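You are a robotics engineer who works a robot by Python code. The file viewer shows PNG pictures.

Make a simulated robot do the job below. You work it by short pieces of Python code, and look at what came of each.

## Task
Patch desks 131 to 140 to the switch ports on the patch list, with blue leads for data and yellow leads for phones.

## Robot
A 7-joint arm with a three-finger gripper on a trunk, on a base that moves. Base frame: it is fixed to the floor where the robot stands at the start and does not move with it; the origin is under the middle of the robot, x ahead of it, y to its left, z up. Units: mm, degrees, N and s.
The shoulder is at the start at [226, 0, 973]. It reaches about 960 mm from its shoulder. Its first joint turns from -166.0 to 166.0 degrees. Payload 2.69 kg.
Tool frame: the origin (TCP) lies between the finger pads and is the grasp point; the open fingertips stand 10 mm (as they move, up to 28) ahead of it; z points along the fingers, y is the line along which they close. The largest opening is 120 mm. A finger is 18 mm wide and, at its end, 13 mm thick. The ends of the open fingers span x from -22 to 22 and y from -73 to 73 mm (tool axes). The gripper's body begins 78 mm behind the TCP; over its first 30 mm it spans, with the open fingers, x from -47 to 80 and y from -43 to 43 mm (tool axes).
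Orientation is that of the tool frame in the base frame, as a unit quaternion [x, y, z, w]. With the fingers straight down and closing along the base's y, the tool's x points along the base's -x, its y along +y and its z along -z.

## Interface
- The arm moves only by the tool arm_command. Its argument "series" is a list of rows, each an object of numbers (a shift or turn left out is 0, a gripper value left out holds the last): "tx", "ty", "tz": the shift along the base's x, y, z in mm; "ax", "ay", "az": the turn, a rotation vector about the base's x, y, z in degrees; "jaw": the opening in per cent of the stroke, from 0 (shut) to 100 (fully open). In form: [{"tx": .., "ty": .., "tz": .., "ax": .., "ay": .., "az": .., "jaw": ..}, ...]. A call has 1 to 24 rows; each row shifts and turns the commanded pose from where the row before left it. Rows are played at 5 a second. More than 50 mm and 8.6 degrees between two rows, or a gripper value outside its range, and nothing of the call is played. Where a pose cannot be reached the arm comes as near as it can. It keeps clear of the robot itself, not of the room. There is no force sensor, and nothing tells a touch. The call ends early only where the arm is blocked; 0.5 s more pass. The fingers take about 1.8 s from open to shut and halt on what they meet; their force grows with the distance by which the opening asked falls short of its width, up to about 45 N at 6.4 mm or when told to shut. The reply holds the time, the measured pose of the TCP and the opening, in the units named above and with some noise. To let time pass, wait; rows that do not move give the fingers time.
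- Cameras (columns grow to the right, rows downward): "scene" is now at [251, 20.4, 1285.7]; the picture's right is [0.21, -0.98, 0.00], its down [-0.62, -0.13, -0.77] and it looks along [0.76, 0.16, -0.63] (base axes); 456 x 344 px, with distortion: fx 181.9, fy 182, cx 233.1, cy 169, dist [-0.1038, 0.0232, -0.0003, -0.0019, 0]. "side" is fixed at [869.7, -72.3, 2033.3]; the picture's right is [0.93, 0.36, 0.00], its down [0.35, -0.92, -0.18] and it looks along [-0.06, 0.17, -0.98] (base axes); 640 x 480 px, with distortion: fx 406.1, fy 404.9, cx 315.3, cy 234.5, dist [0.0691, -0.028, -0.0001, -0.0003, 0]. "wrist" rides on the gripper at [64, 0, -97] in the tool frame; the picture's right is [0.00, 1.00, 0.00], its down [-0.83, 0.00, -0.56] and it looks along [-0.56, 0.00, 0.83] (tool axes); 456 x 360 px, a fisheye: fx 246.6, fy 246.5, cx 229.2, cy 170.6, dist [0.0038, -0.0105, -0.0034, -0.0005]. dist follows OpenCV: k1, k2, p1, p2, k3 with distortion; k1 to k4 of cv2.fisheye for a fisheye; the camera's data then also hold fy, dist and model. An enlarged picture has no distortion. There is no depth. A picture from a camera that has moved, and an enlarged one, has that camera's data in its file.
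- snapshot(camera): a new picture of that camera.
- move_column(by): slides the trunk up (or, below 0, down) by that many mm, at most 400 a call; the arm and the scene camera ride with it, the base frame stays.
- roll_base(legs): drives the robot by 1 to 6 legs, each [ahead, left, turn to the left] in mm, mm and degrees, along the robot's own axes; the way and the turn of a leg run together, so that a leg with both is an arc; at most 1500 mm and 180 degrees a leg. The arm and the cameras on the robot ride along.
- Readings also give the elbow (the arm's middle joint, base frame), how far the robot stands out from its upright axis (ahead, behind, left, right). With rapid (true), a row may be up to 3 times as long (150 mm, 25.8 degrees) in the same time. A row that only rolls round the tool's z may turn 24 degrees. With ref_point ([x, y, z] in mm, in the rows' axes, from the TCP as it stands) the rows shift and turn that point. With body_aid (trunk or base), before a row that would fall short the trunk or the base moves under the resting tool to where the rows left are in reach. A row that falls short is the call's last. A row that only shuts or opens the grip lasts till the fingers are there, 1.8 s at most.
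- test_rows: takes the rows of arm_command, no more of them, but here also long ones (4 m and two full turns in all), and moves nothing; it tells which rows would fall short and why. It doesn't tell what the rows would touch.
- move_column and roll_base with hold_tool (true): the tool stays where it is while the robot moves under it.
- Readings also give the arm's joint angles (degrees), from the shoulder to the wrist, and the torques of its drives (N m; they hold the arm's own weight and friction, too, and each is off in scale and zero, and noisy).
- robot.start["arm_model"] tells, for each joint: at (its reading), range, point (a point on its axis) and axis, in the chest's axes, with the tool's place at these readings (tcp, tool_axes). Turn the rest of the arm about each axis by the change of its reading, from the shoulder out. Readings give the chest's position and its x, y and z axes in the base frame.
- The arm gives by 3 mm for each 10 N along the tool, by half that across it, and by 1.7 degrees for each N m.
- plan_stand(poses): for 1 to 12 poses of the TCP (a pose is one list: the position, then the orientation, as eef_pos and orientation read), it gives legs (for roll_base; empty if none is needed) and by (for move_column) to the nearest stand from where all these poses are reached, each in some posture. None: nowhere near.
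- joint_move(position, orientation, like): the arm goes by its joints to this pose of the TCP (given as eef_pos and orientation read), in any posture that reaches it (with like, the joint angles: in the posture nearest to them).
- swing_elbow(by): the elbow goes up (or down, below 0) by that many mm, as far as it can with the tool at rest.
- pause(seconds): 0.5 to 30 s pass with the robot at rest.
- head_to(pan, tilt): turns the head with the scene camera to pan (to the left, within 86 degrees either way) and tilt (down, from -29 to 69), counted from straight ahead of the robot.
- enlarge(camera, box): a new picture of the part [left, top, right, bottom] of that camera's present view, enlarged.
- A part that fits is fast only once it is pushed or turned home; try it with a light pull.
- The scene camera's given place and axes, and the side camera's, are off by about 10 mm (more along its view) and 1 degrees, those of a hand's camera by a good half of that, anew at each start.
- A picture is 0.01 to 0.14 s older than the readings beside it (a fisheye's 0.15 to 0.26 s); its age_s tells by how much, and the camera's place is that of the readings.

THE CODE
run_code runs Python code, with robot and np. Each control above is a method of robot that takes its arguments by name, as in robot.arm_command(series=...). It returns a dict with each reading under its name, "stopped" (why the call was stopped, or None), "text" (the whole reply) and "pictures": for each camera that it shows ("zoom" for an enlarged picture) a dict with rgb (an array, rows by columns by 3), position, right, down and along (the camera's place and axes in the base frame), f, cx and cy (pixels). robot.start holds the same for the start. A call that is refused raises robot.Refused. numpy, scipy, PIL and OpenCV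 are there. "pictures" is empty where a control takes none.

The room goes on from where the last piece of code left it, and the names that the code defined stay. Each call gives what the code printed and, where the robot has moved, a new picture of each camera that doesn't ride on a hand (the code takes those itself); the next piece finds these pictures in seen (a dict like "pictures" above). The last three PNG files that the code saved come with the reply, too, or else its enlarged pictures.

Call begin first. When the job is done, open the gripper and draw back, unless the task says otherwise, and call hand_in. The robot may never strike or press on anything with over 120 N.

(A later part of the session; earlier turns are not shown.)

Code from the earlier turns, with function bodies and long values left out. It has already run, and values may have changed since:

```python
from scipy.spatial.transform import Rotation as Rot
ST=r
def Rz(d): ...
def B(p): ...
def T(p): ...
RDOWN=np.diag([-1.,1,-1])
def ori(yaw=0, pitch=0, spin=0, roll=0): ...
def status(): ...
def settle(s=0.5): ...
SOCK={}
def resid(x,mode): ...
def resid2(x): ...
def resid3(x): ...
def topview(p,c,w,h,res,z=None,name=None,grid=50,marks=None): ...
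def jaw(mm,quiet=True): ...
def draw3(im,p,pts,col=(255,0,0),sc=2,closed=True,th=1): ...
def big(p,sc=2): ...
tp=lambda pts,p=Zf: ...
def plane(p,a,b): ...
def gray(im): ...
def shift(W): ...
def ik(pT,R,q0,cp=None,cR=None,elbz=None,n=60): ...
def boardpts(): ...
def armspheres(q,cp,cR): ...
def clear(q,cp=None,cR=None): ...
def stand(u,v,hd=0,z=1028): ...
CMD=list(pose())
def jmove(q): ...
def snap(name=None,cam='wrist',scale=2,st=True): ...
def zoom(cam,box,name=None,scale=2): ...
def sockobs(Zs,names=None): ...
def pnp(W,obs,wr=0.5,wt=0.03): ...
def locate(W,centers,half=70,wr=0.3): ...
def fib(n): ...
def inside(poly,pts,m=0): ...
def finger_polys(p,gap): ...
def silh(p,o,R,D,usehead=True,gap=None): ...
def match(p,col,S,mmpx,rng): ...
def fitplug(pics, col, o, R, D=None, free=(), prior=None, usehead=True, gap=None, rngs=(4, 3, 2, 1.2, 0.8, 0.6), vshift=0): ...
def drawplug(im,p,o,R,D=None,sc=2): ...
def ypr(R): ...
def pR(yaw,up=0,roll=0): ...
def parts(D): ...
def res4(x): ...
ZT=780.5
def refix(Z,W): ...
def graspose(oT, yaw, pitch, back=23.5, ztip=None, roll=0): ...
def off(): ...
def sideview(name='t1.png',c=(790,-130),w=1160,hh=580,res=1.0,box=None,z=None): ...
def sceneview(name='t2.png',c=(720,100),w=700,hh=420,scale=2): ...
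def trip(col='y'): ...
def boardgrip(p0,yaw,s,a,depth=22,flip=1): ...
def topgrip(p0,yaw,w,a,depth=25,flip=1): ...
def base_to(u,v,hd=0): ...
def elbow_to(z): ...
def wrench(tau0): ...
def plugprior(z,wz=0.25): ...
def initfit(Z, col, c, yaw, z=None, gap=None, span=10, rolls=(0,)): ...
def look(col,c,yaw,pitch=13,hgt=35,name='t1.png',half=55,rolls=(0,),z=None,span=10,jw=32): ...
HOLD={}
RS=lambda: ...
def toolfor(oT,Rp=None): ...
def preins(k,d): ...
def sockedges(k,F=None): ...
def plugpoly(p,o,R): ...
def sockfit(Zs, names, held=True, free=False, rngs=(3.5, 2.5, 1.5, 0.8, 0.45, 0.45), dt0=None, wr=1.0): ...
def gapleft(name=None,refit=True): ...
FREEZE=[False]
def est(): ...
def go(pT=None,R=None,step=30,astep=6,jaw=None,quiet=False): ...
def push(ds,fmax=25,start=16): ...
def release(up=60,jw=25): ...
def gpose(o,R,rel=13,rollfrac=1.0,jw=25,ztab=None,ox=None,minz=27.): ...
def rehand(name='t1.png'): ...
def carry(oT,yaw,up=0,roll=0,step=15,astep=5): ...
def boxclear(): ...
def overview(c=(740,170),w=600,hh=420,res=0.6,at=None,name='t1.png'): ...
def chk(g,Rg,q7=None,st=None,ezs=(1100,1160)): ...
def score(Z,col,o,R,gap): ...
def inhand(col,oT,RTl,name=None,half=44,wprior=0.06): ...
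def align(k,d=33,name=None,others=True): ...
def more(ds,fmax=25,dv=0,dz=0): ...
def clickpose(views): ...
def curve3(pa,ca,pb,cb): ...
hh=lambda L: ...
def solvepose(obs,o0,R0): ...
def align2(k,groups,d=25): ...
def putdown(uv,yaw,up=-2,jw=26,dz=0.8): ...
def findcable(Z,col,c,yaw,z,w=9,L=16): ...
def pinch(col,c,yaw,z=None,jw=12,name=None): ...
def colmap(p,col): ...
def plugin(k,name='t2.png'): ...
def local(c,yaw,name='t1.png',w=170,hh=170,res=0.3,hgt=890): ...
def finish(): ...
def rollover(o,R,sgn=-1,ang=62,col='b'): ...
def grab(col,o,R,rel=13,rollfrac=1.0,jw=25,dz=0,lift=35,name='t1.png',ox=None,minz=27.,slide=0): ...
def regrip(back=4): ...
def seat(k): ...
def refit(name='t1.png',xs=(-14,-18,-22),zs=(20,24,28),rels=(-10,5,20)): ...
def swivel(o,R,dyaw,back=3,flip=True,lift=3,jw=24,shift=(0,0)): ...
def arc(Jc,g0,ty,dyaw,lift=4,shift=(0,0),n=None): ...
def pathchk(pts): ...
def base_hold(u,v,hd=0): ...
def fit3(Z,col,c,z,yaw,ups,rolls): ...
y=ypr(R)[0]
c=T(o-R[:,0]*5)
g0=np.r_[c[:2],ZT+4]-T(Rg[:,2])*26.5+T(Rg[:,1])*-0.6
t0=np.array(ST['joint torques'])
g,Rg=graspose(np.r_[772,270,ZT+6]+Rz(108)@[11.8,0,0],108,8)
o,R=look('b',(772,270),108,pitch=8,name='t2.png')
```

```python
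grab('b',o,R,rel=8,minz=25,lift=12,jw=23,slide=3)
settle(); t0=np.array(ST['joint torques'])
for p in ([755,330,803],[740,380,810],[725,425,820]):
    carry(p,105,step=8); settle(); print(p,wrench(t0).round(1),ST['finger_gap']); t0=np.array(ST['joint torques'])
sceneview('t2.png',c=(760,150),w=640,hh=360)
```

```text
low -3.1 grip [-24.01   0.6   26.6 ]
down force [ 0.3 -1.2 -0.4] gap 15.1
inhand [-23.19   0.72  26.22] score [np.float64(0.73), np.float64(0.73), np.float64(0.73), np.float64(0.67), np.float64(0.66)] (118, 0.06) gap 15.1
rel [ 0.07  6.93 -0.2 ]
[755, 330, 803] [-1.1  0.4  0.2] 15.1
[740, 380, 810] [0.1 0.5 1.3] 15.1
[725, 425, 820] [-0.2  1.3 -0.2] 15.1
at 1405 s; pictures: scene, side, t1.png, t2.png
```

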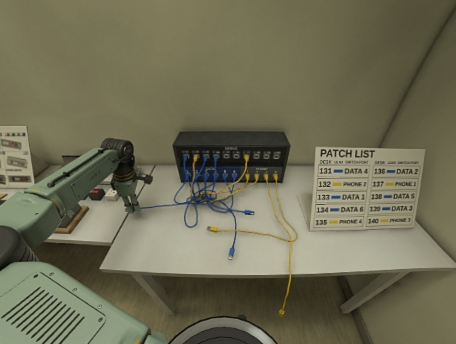

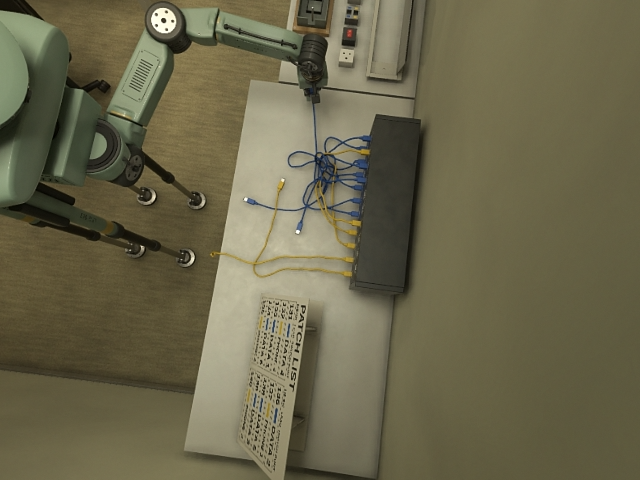

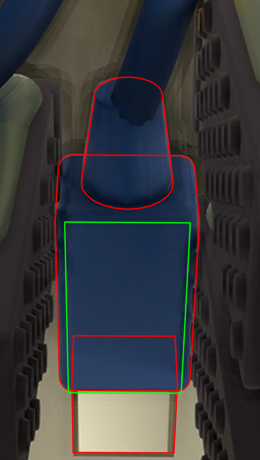

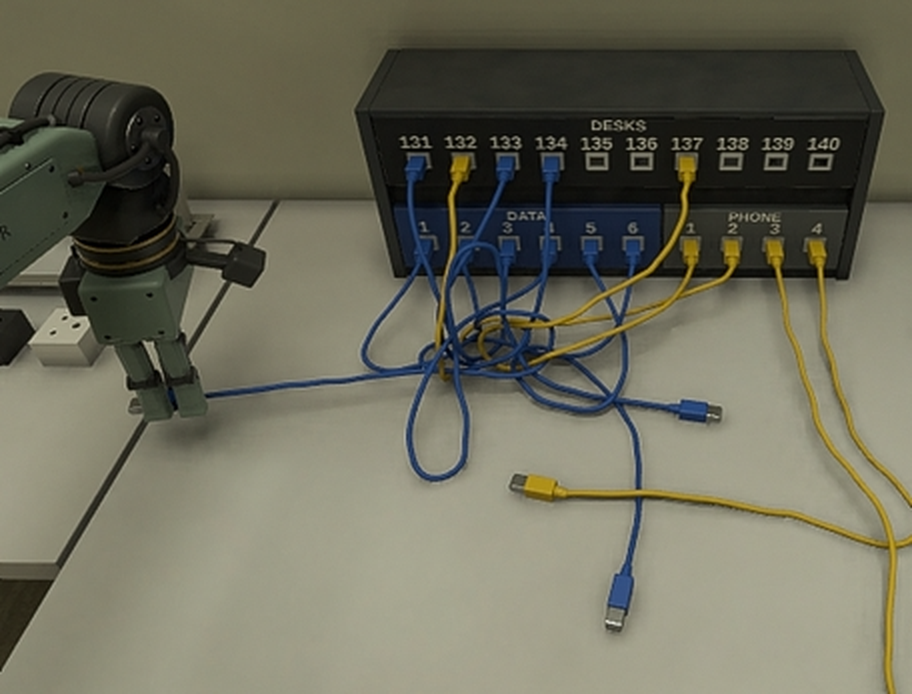

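```python
carry([735,340,930],70,step=14); carry([775,200,990],15,step=14); settle(); t0=np.array(ST['joint torques'])
carry([815,80,975],0,step=12); carry([845,SOCK['136'][1],955],0,step=10); print(ST['finger_gap'])
rehand('t1.png'); print(boxclear())
sideview('t2.png',c=(770,90),w=480,hh=380,res=0.6)
```

```text
15.1
inhand [-24.64   0.76  26.79] score [np.float64(0.48), np.float64(0.48), np.float64(0.48), np.float64(0.48), np.float64(0.26)] (94, 0.067) gap 15.1
rel [-0.24 -3.09  0.21]
(np.float64(30.6), np.float64(-2.7))
at 1417 s; pictures: scene, side, t1.png, t2.png
```

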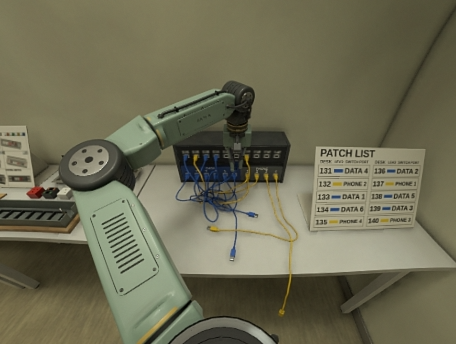

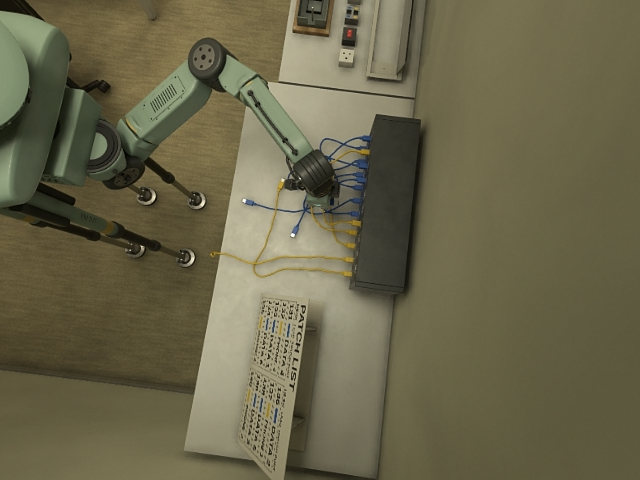

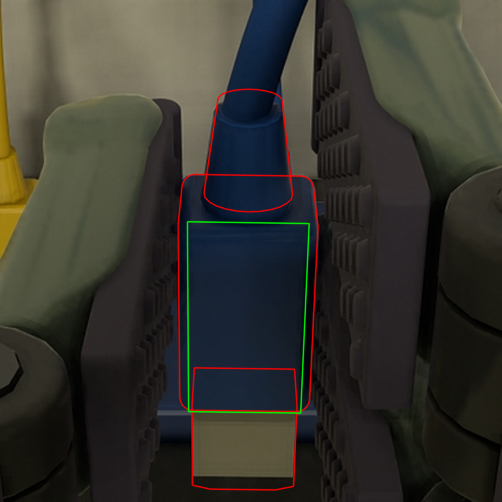

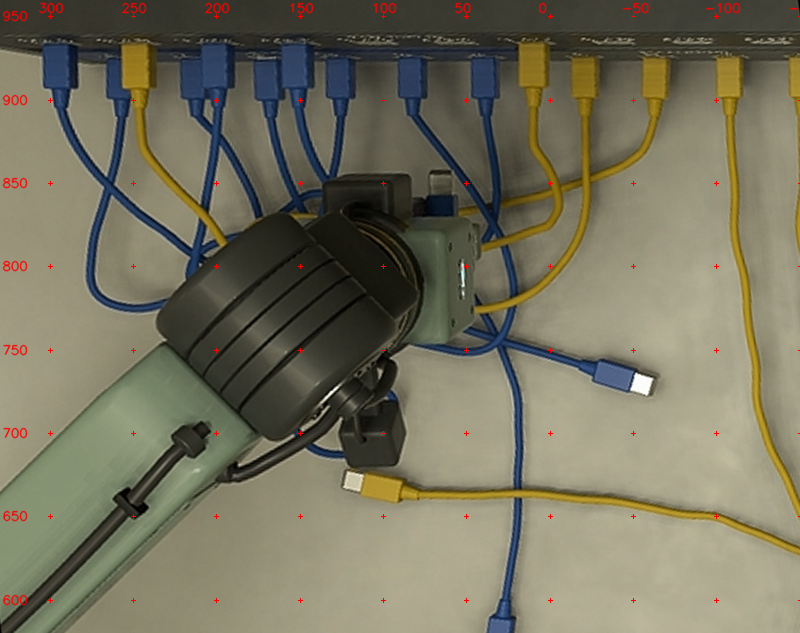

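```python
HOLD.update(o=np.array([-23.19,0.72,26.22]),R=RDOWN.T@Rot.from_euler('ZYX',[0.07,6.93,-0.2],degrees=True).as_matrix())
carry([868,SOCK['136'][1],945],0,step=8); refit('t1.png',xs=(-22,-24),zs=(25,27),rels=(0,4,8)); print(boxclear())
```

```text
0.41 [-20.49   0.27  20.76] [-3.14 -5.48 -4.34] (73, 0.08)
0.4 [-20.43   0.27  20.68] [-3.12 -5.37 -4.23] (74, 0.079)
0.38 [-20.17   0.31  20.51] [-2.96 -4.02 -3.53] (77, 0.084)
0.38 [-20.43   0.32  20.95] [-2.93 -3.46 -3.87] (77, 0.084)
(np.float64(41.4), np.float64(0.4))
at 1419 s; pictures: scene, side, t1.png
```

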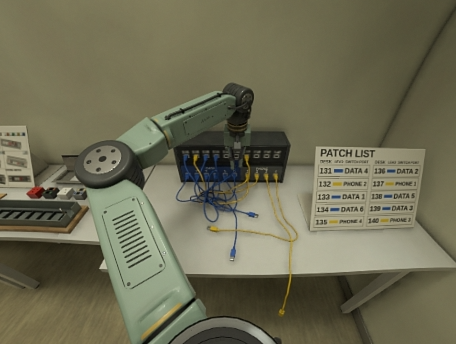

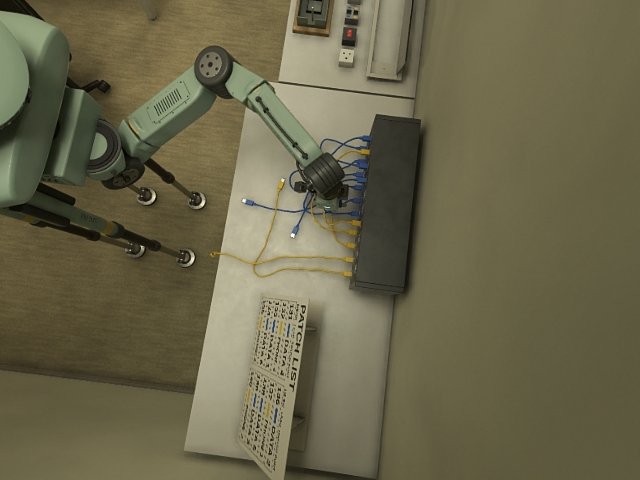

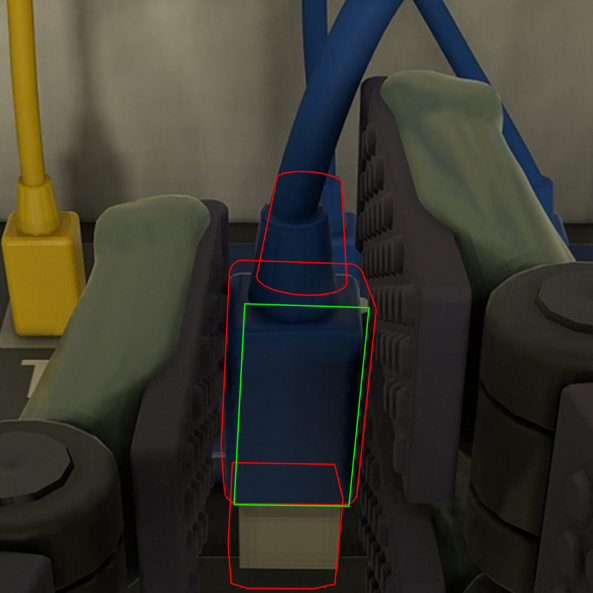

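```python
HOLD.update(o=np.array([-23.19,0.72,26.22]),R=RDOWN.T@Rot.from_euler('ZYX',[0.07,6.93,-0.2],degrees=True).as_matrix())
g,Rg=preins('136',38); go(g-off(),Rg,step=8,quiet=True); refit('t1.png',xs=(-22,-24),zs=(25,27),rels=(0,4,8)); print(boxclear())
```

```text
0.63 [-24.07   0.69  26.96] [-0.49  4.26 -0.36] (92, 0.052)
0.63 [-24.2    0.71  27.12] [-0.44  4.22 -0.18] (91, 0.051)
0.63 [-24.19   0.71  27.1 ] [-0.45  4.22 -0.19] (91, 0.051)
0.62 [-24.05   0.69  26.93] [-0.48  4.25 -0.27] (91, 0.052)
(np.float64(14.9), np.float64(-2.0))
at 1420 s; pictures: scene, side, t1.png
```

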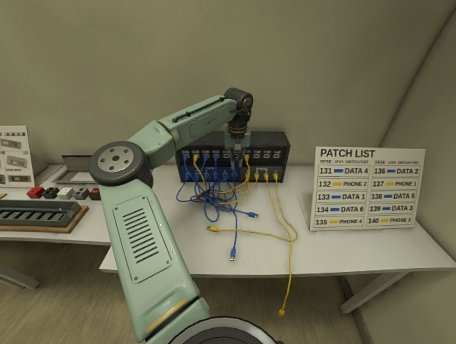

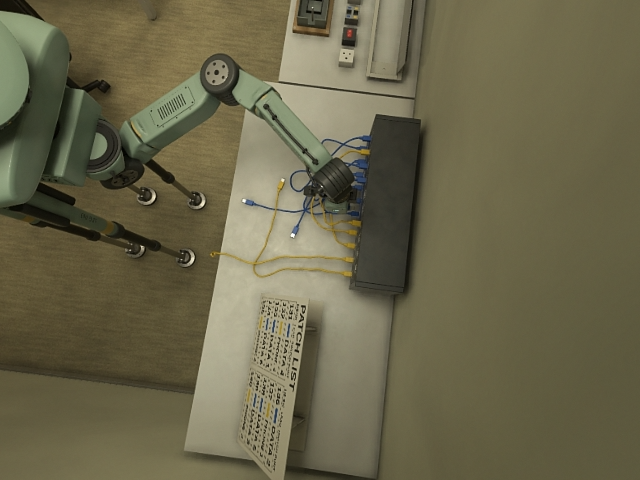

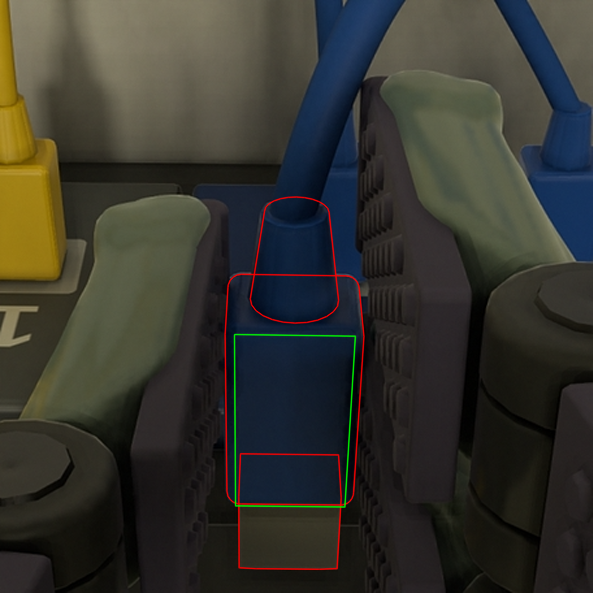

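```python
seat('136')
status()
go([800,20,1030],quiet=True); elbow_to(1160)
overview(c=(730,0),w=460,hh=380,res=0.45,at=[770,0,1030],name='t1.png')
```

```text
inhand [-24.62   0.7   27.73] score [np.float64(0.63), np.float64(0.63), np.float64(0.62), np.float64(0.62), np.float64(0.62)] (108, 0.063) gap 15.1
rel [-0.37  4.16  0.2 ]
box/finger beyond face (np.float64(14.5), np.float64(-2.6))
{'board': 228, 'rack': 38, 'table': 220, 'wall': 168}
plug in hand moved [ 0.18 -0.02 -0.27] [-0.06  0.14 -0.38] (109, 0.062)
cam corr [1.79 0.05 1.07] [0.08 0.14 0.26] ({'136': 59, '138': 70, '139': 68}, 0.052)
plug vs socket [-31.17   0.03   0.47] ypr [ 0.25  0.08 -0.36] tilt 0.0
F -11:[0 1 1] -8:[4 0 1] -4:[6 1 0] -1:[10  0  1] 1.5:[8 0 1] 3.5:[12  0  0] gap 15.1
gap left -0.3 slip [-0.2 -0.   0.3] [-0.1  1.8  1.2]
F 0:[3 1 1] -2:[-3  1  1] gap 15.1
gap left -0.0 slip [-0.2 -0.1  0.2] [-0.1  0.7  1. ]
136 done
t 1438 T [ 877.38   15.77 1013.3 ] err [-0.59  1.58 -1.15] [ 0.08  0.13 -0.13] gap 25.4 q [ -36  111   84   71 -105  -99  -37] elb [ 561.  200. 1164.]
at 1442 s; pictures: scene, side, t2.png, t1.png
```

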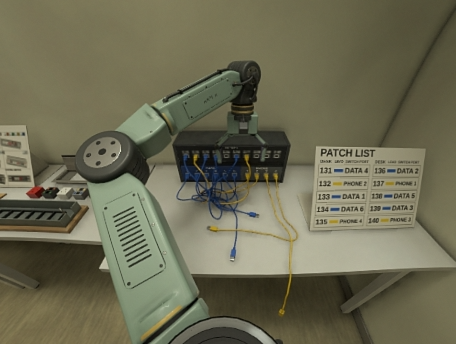

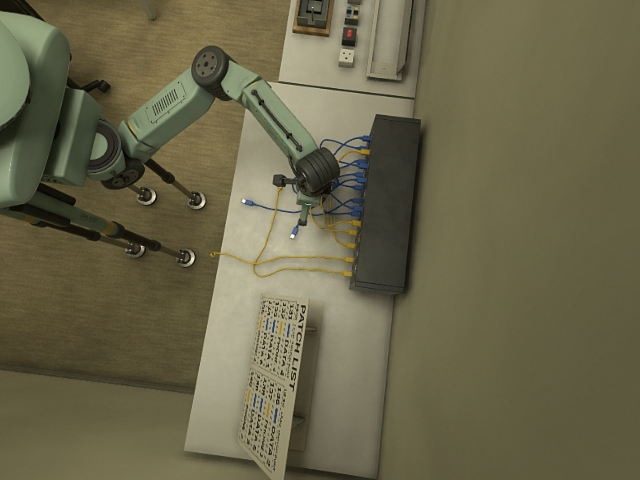

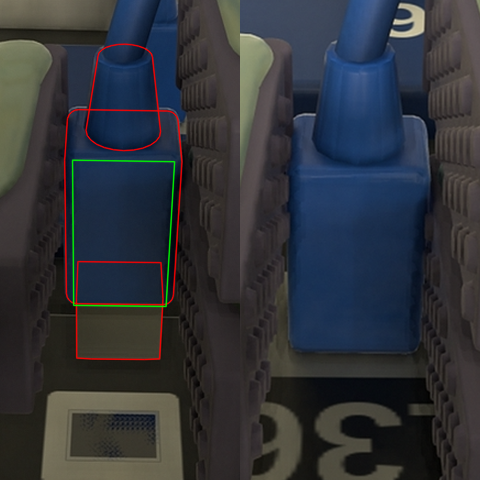

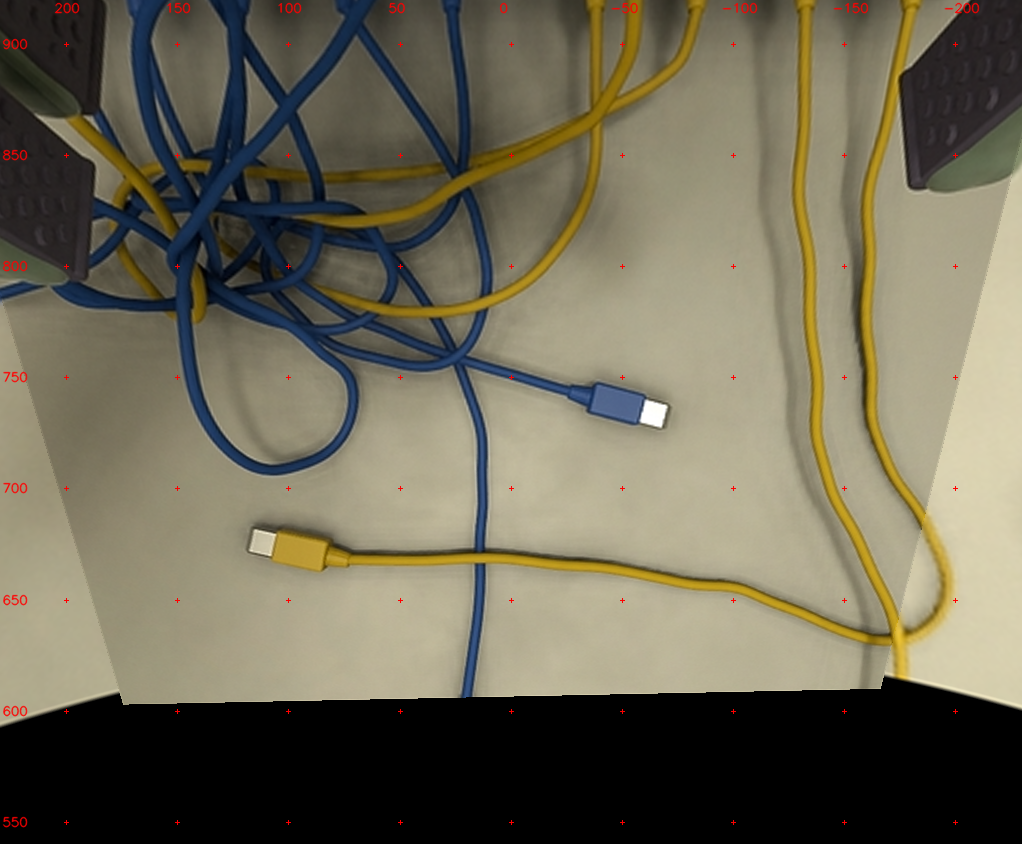

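```python
go([750,-40,980],ori(-60,4),jaw=32/1.2,quiet=True)
o,R=look('b',(738,-47),-104,pitch=8,name='t2.png')
grab('b',o,R,rel=8,minz=25,lift=25)
settle(); t0=np.array(ST['joint torques'])
for p,yw in (([745,-105,840],-95),([765,-140,880],-80)):
    carry(p,yw,step=8); settle(); print(p,wrench(t0).round(1),ST['finger_gap'],clear(ST['joint angles'])); t0=np.array(ST['joint torques'])
```

```text
t 1446 T [741.75 -31.31 846.1 ] err [ 0.07  0.92 -0.49] [0.21 0.31 0.04] gap 31.7 q [-50  88  82 108 -96 -93  45] elb [ 529.  282. 1026.]
plug [735.04 -58.65 782.78] [-105.02   -0.87    0.18] (141, 0.04)
low -3.9 grip [-23.61   0.6   29.5 ]
down force [ 0.3 -0.8 -2.2] gap 14.8
inhand [-23.79   0.62  29.63] score [np.float64(0.78), np.float64(0.78), np.float64(0.78), np.float64(0.78), np.float64(0.78)] (130, 0.06) gap 14.8
rel [-0.46  6.72  0.49]
[745, -105, 840] [ 0.1 -0.3  2. ] 14.8 {'board': 140, 'rack': 131, 'table': 120, 'wall': 278}
[765, -140, 880] [ 0.7 -0.   0.2] 14.8 {'board': 106, 'rack': 120, 'table': 160, 'wall': 270}
at 1458 s; pictures: scene, side, t2.png, t1.png
```

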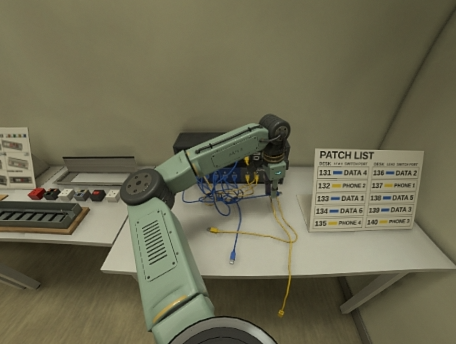

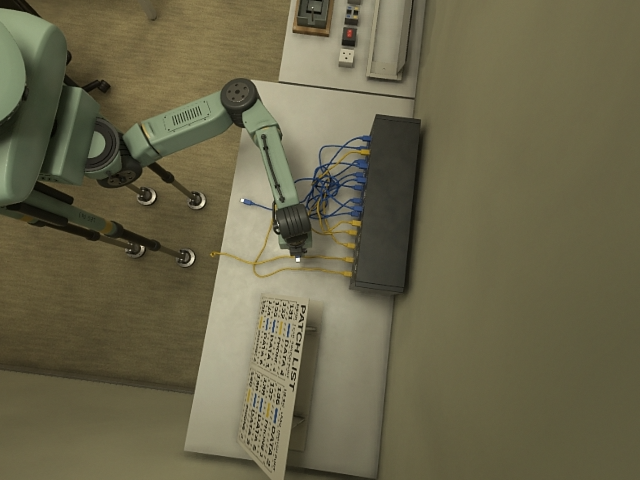

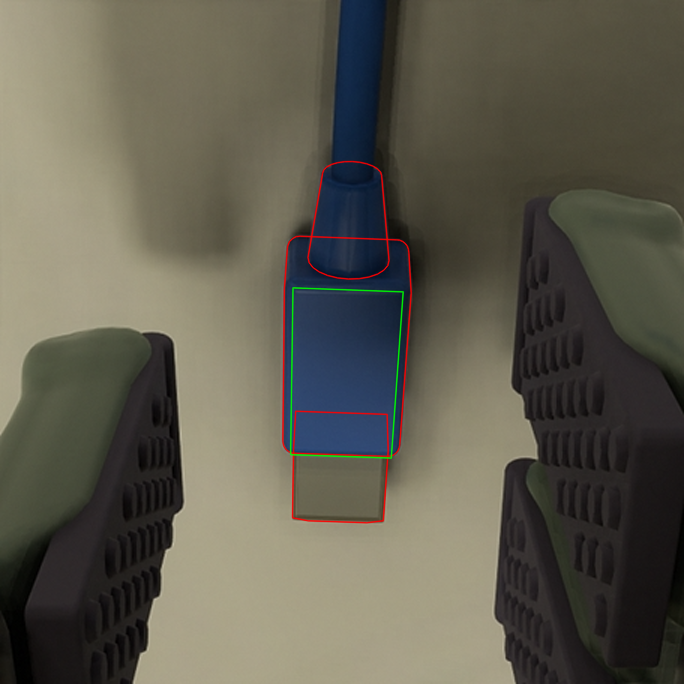

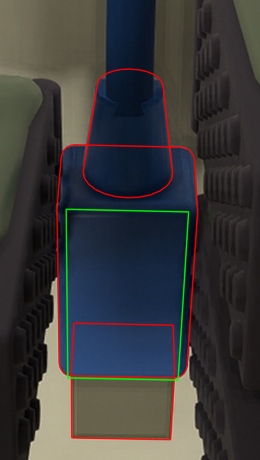

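```python
elbow_to(1130)
carry([800,-160,935],-60,step=8); settle(); print(wrench(t0).round(1),clear(ST['joint angles']))
carry([850,SOCK['139'][1],945],0,step=10); rehand('t1.png'); print(boxclear())
sceneview('t2.png',c=(760,40),w=560,hh=360)
```

```text
[2.2 0.6 0.1] {'board': 84, 'rack': 105, 'table': 214, 'wall': 247}
inhand [-23.81   0.42  29.69] score [np.float64(0.71), np.float64(0.6), np.float64(0.6), np.float64(0.59), np.float64(0.59)] (119, 0.06) gap 14.8
rel [-0.89  6.58  0.02]
(np.float64(10.6), np.float64(-2.1))
at 1468 s; pictures: scene, side, t1.png, t2.png
```

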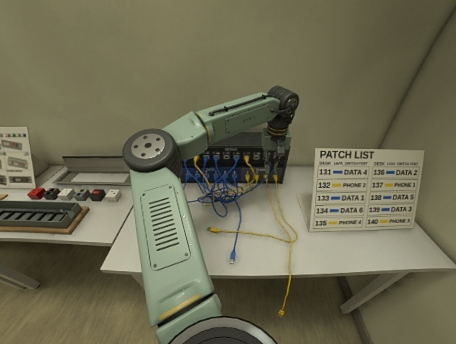

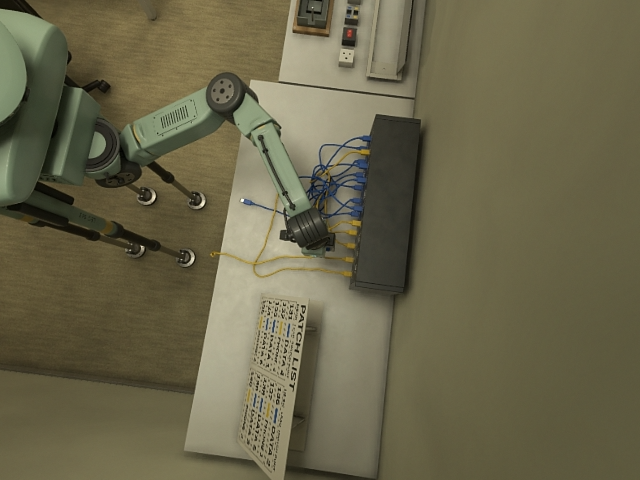

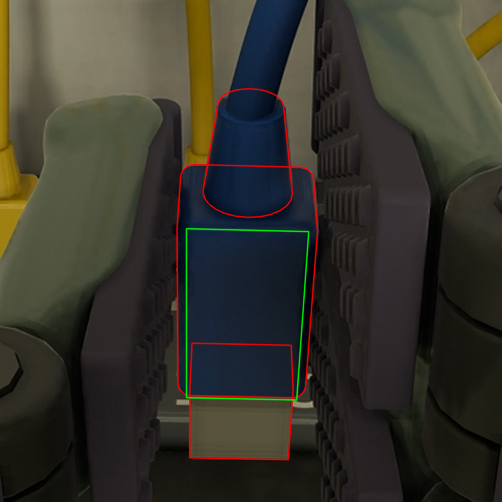

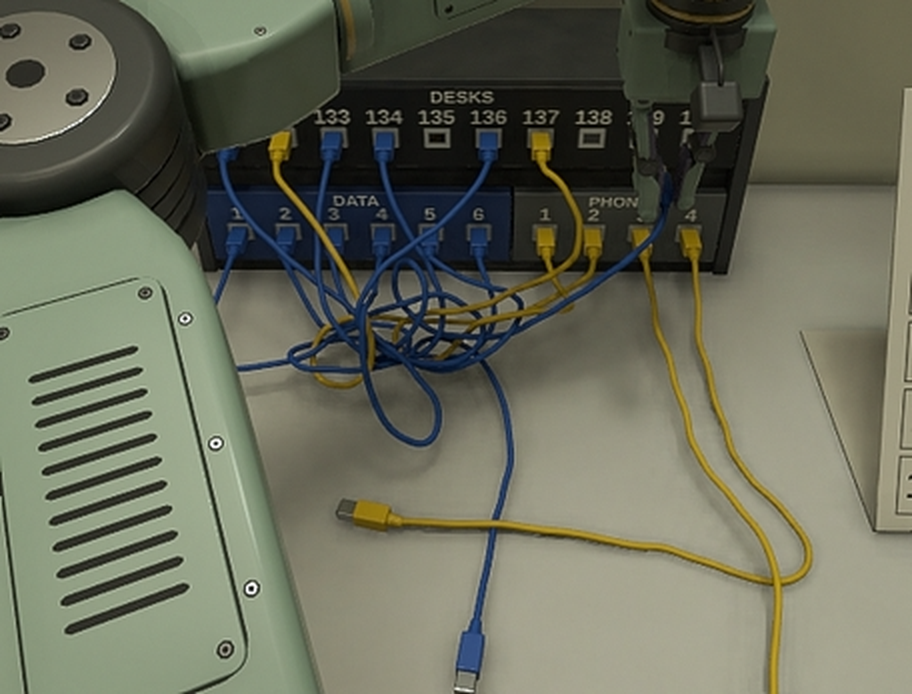

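```python
seat('139')
status()
go([800,-40,1030],quiet=True); elbow_to(1160)
overview(c=(700,0),w=460,hh=380,res=0.45,at=[720,0,1030],name='t1.png')
```

```text
inhand [-24.6    0.43  29.89] score [np.float64(0.6), np.float64(0.6), np.float64(0.59), np.float64(0.59), np.float64(0.59)] (110, 0.063) gap 14.8
rel [-0.97  0.5   0.41]
box/finger beyond face (np.float64(21.8), np.float64(-2.7))
{'board': 111, 'rack': 32, 'table': 221, 'wall': 159}
plug in hand moved [-0.69 -0.06  0.05] [-0.02 -5.91 -0.51] (115, 0.062)
cam corr [3.25 0.68 0.69] [ 0.   -0.03  0.04] ({'139': 72}, 0.069)
plug vs socket [-30.13   0.83   0.3 ] ypr [ 0.27 -5.87 -0.62] tilt 0.0
F -11:[ 2 -1 -1] -8:[ 4 -1  0] -4:[6 0 0] -1:[11 -2 -1] 1.5:[ 8 -1 -2] 3.5:[12 -2 -1] gap 14.8
gap left 0.1 slip [ 0.3 -0.1  0.5] [-0.4  2.5  0.5]
F 0:[ 3 -1 -1] -2:[-4  1 -2] gap 14.8
gap left 0.3 slip [ 0.2 -0.1  0.5] [-0.4  1.9  0.1]
139 done
t 1492 T [ 875.62 -110.88 1011.9 ] err [ 1.    2.56 -2.19] [-0.13 -0.1   0.02] gap 25.1 q [ -23  111   84   69 -103  -98  -49] elb [ 594.  129. 1161.]
at 1496 s; pictures: scene, side, t2.png, t1.png
```

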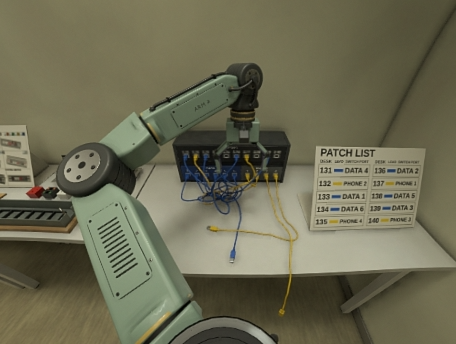

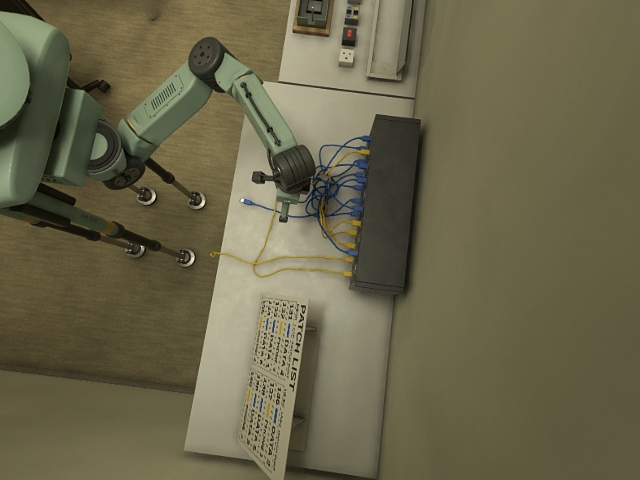

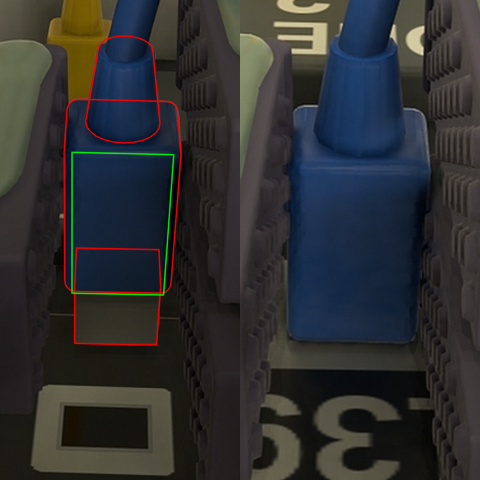

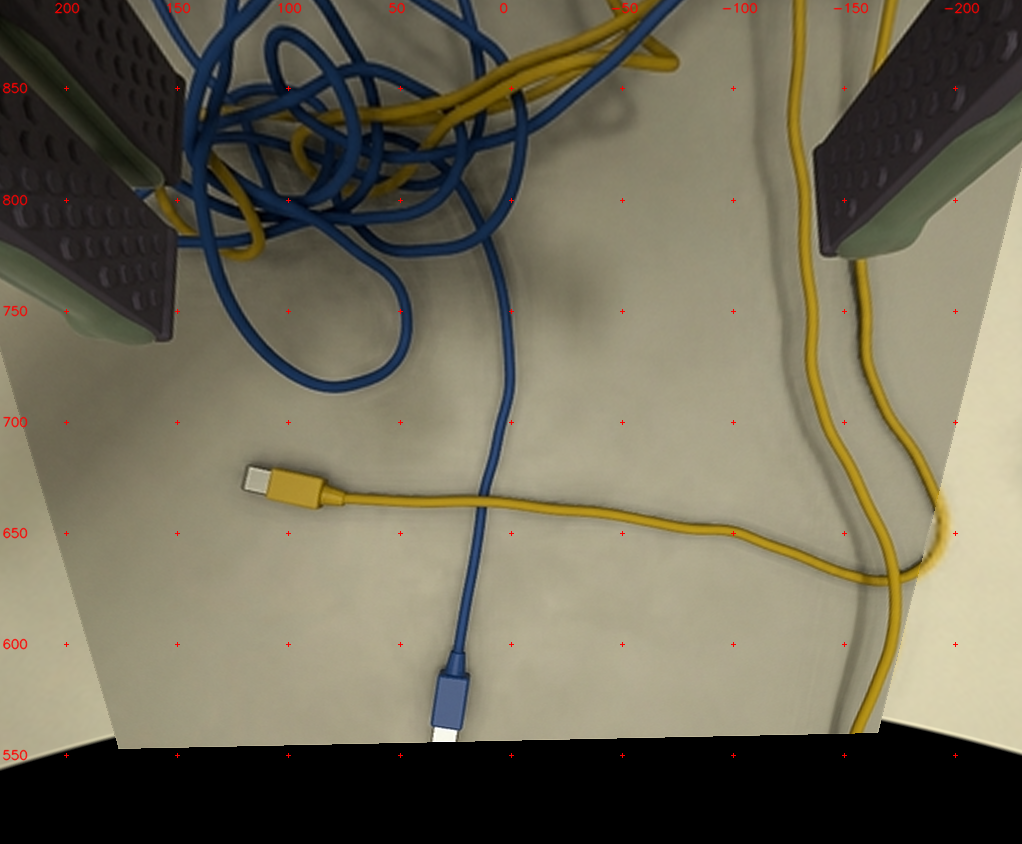

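```python
go([670,70,980],ori(60,4),jaw=32/1.2,quiet=True)
o,R=look('y',(671,97),78,pitch=8,name='t2.png')
grab('y',o,R,rel=8,minz=25,lift=30)
carry([680,70,900],65,step=12); carry([740,50,975],30,step=12); carry([830,SOCK['135'][1],970],0,step=12)
rehand('t1.png'); print(boxclear()); status()
sceneview('t3.png',c=(720,0),w=560,hh=420)
```

```text
t 1500 T [668.23  85.26 846.4 ] err [ 0.39  3.16 -0.19] [-0.07 -0.07  0.01] gap 31.9 q [ -67  106   90  125  -98  -87 -136] elb [ 443.  335. 1127.]
plug [673.8  107.99 784.23] [77.35 -1.25 -0.33] (144, 0.05)
low -2.4 grip [-23.79   0.6   28.2 ]
down force [-0.3  0.6 -1.4] gap 14.8
inhand [-23.05   0.72  28.49] score [np.float64(0.78), np.float64(0.78), np.float64(0.77), np.float64(0.77), np.float64(0.77)] (112, 0.054) gap 14.8
rel [-0.06  7.   -0.22]
inhand [-23.11   0.76  28.59] score [np.float64(0.81)] (118, 0.056) gap 14.8
rel [0.17 6.77 0.36]
(np.float64(10.8), np.float64(-1.1))
t 1512 T [803.31  58.61 995.2 ] err [ 1.13  4.26 -0.96] [-0.22  0.08  0.32] gap 14.8 q [ -52  104   74   94 -101 -100  -45] elb [ 509.  283. 1130.]
at 1512 s; pictures: scene, side, t2.png, t1.png, t3.png
```

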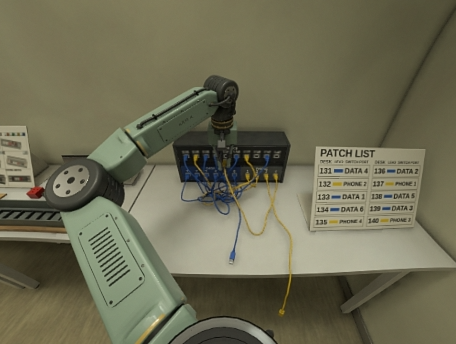

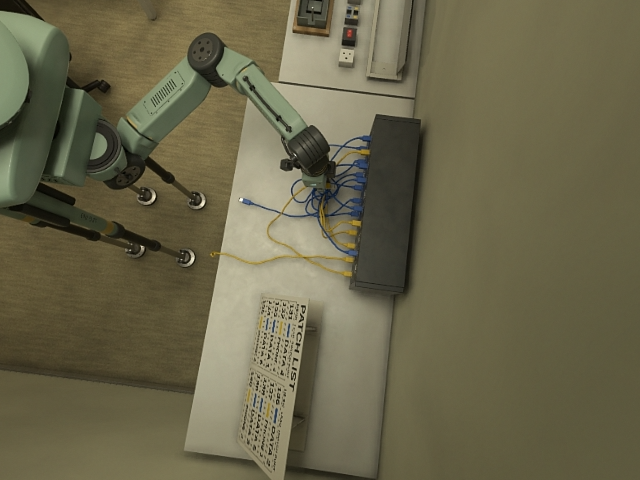

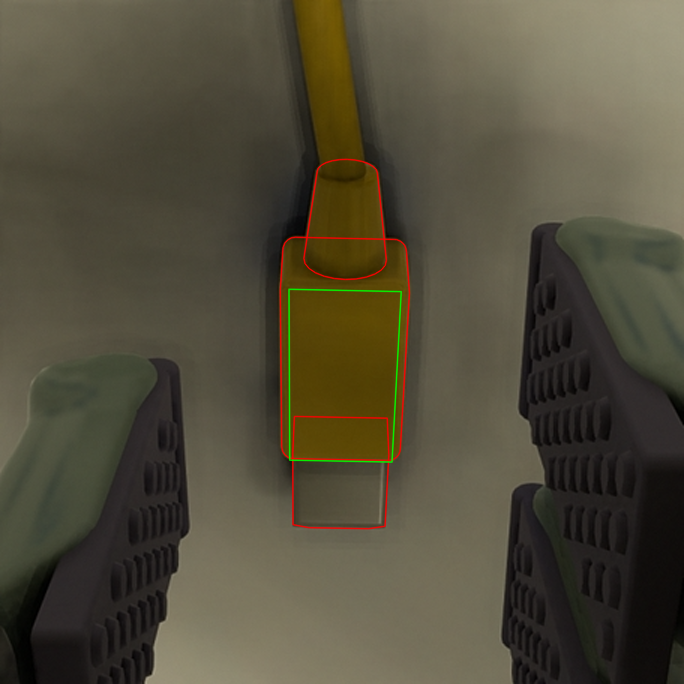

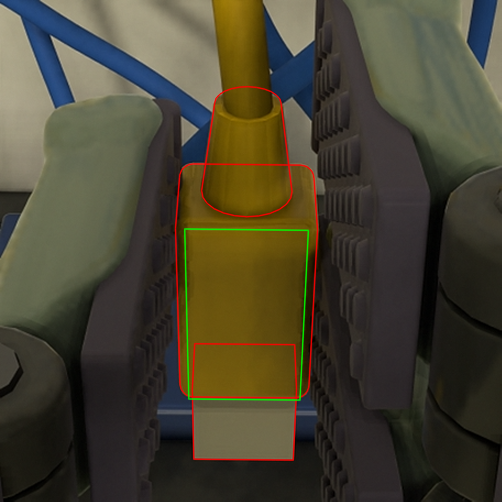

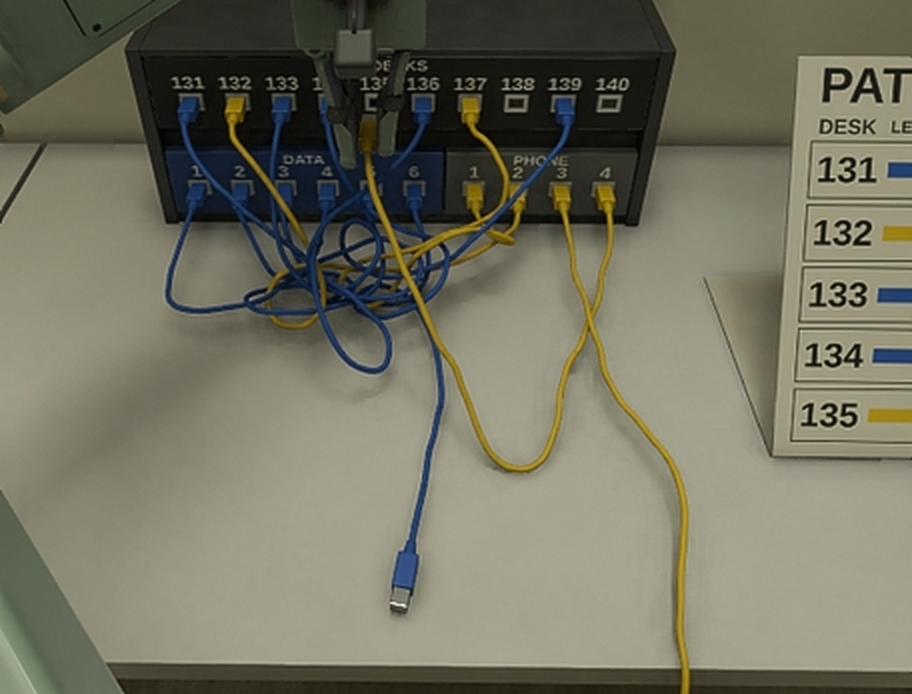

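```python
seat('135')
status()
go([790,0,1030],quiet=True); elbow_to(1160)
overview(c=(680,-50),w=460,hh=380,res=0.45,at=[690,-40,1030],name='t1.png')
```

```text
inhand [-23.05   0.73  28.49] score [np.float64(0.82)] (116, 0.055) gap 14.8
rel [0.09 6.82 0.1 ]
box/finger beyond face (np.float64(10.7), np.float64(-1.1))
{'board': 270, 'rack': 38, 'table': 218, 'wall': 170}
plug in hand moved [ 0.15 -0.06 -0.18] [-0.22  0.24 -0.34] (120, 0.058)
cam corr [2.1  0.1  0.73] [-0.01 -0.05  0.09] ({'135': 72, '138': 68}, 0.059)
plug vs socket [-30.44   0.29   0.67] ypr [-0.05  0.39 -0.28] tilt 0.0
F -11:[ 0  0 -1] -8:[ 3  0 -3] -4:[ 6  1 -2] -1:[10  0 -2] 1.5:[ 9  0 -2] 3.5:[11  0 -1] gap 14.8
gap left -0.2 slip [ 0.5 -0.  -0.4] [-0.2  1.4  0.5]
F 0:[ 0  0 -2] -2:[-6  0 -2] gap 14.8
gap left -0.0 slip [ 0.4 -0.  -0.4] [-0.2  0.7  0.6]
135 done
t 1530 T [ 877.71   56.16 1013.3 ] err [2.9  2.99 0.08] [-0.14  0.07  0.02] gap 25.3 q [ -41  106   76   74  -98 -102  -36] elb [ 556.  230. 1134.]
at 1533 s; pictures: scene, side, t2.png, t1.png
```

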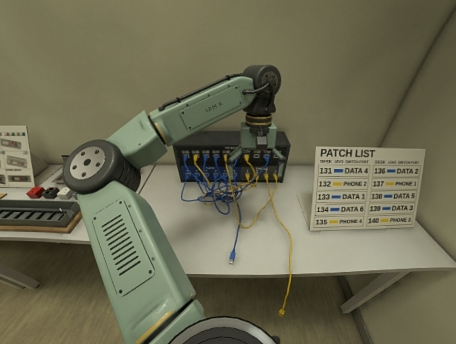

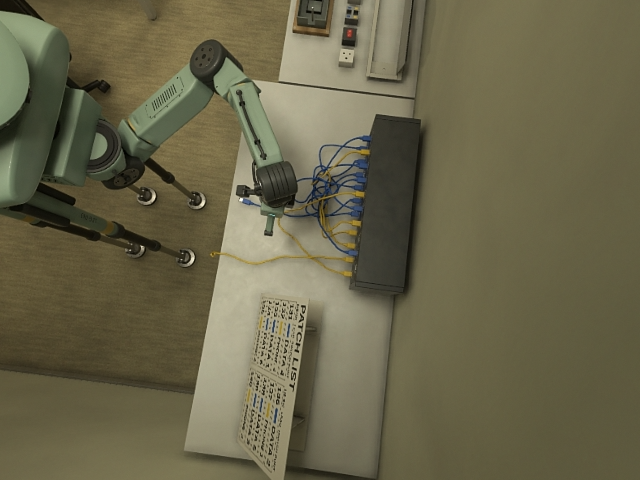

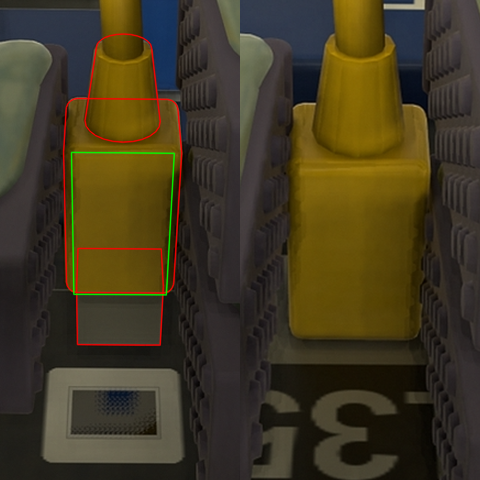

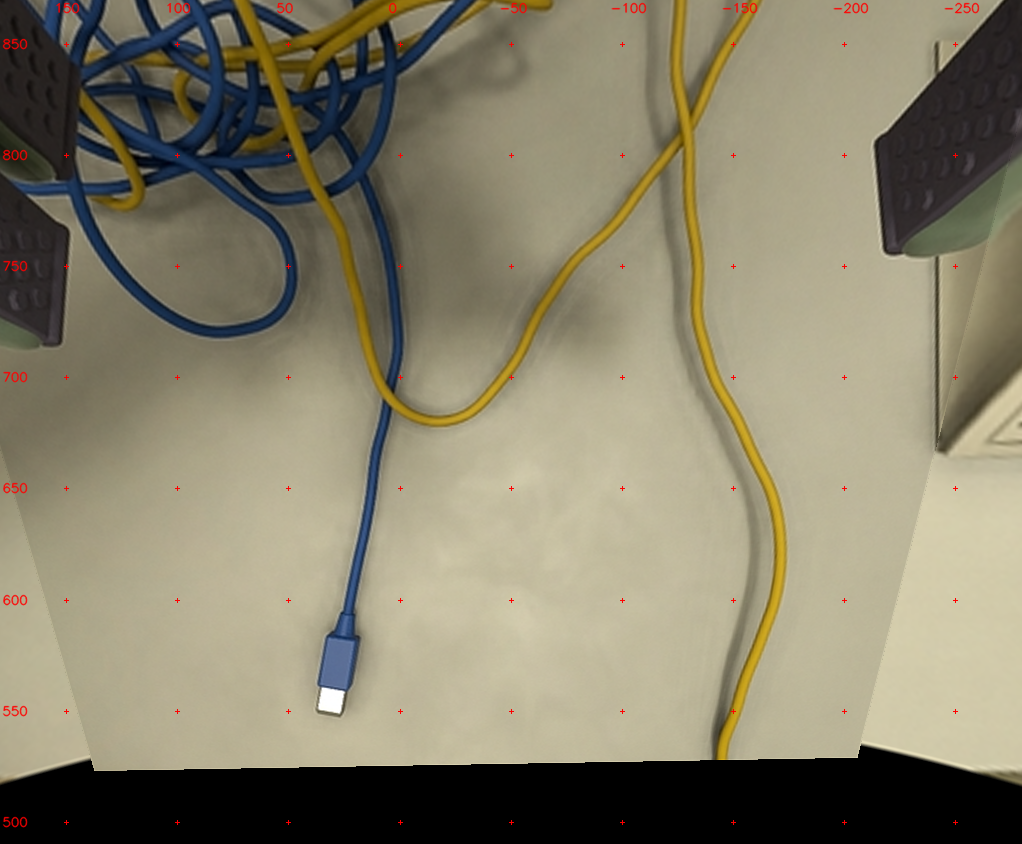

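```python
go([640,0,1000],ori(-90,0),jaw=32/1.2,quiet=True); go([600,20,930],ori(-188,6),quiet=True)
o,R=look('b',(572,28),-190,pitch=8,name='t2.png')
grab('b',o,R,rel=8,minz=25,lift=30)
carry([590,0,880],-165,step=12); carry([660,-50,950],-110,step=12); carry([740,-80,975],-50,step=12); carry([830,SOCK['138'][1],960],0,step=12)
rehand('t1.png'); print(boxclear()); status()
sceneview('t3.png',c=(720,0),w=560,hh=420)
```

```text
t 1542 T [587.73  28.03 845.6 ] err [ 0.73  2.68 -0.99] [-0.13 -0.06  0.03] gap 32.4 q [ -66   97   84  133 -106  -93  122] elb [ 448.  343. 1083.]
plug [560.86  29.28 784.18] [169.89  -1.3   -0.17] (144, 0.037)
low -2.4 grip [-23.79   0.6   28.2 ]
down force [-0.2  0.5 -0.5] gap 14.6
inhand [-23.48   0.63  28.62] score [np.float64(0.77), np.float64(0.77), np.float64(0.77), np.float64(0.77), np.float64(0.67)] (112, 0.06) gap 14.6
rel [-0.34  8.88 -0.07]
inhand [-24.21   0.34  29.33] score [np.float64(0.74), np.float64(0.73), np.float64(0.63), np.float64(0.62), np.float64(0.61)] (121, 0.06) gap 14.6
rel [-1.17  6.22  0.87]
(np.float64(11.0), np.float64(-2.5))
t 1558 T [803.04 -69.51 984.9 ] err [1.86 2.26 0.3 ] [ 0.01  0.22 -0.17] gap 14.6 q [ -39  109   80   95 -103  -94  -58] elb [ 553.  220. 1153.]
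at 1558 s; pictures: scene, side, t2.png, t1.png, t3.png
```

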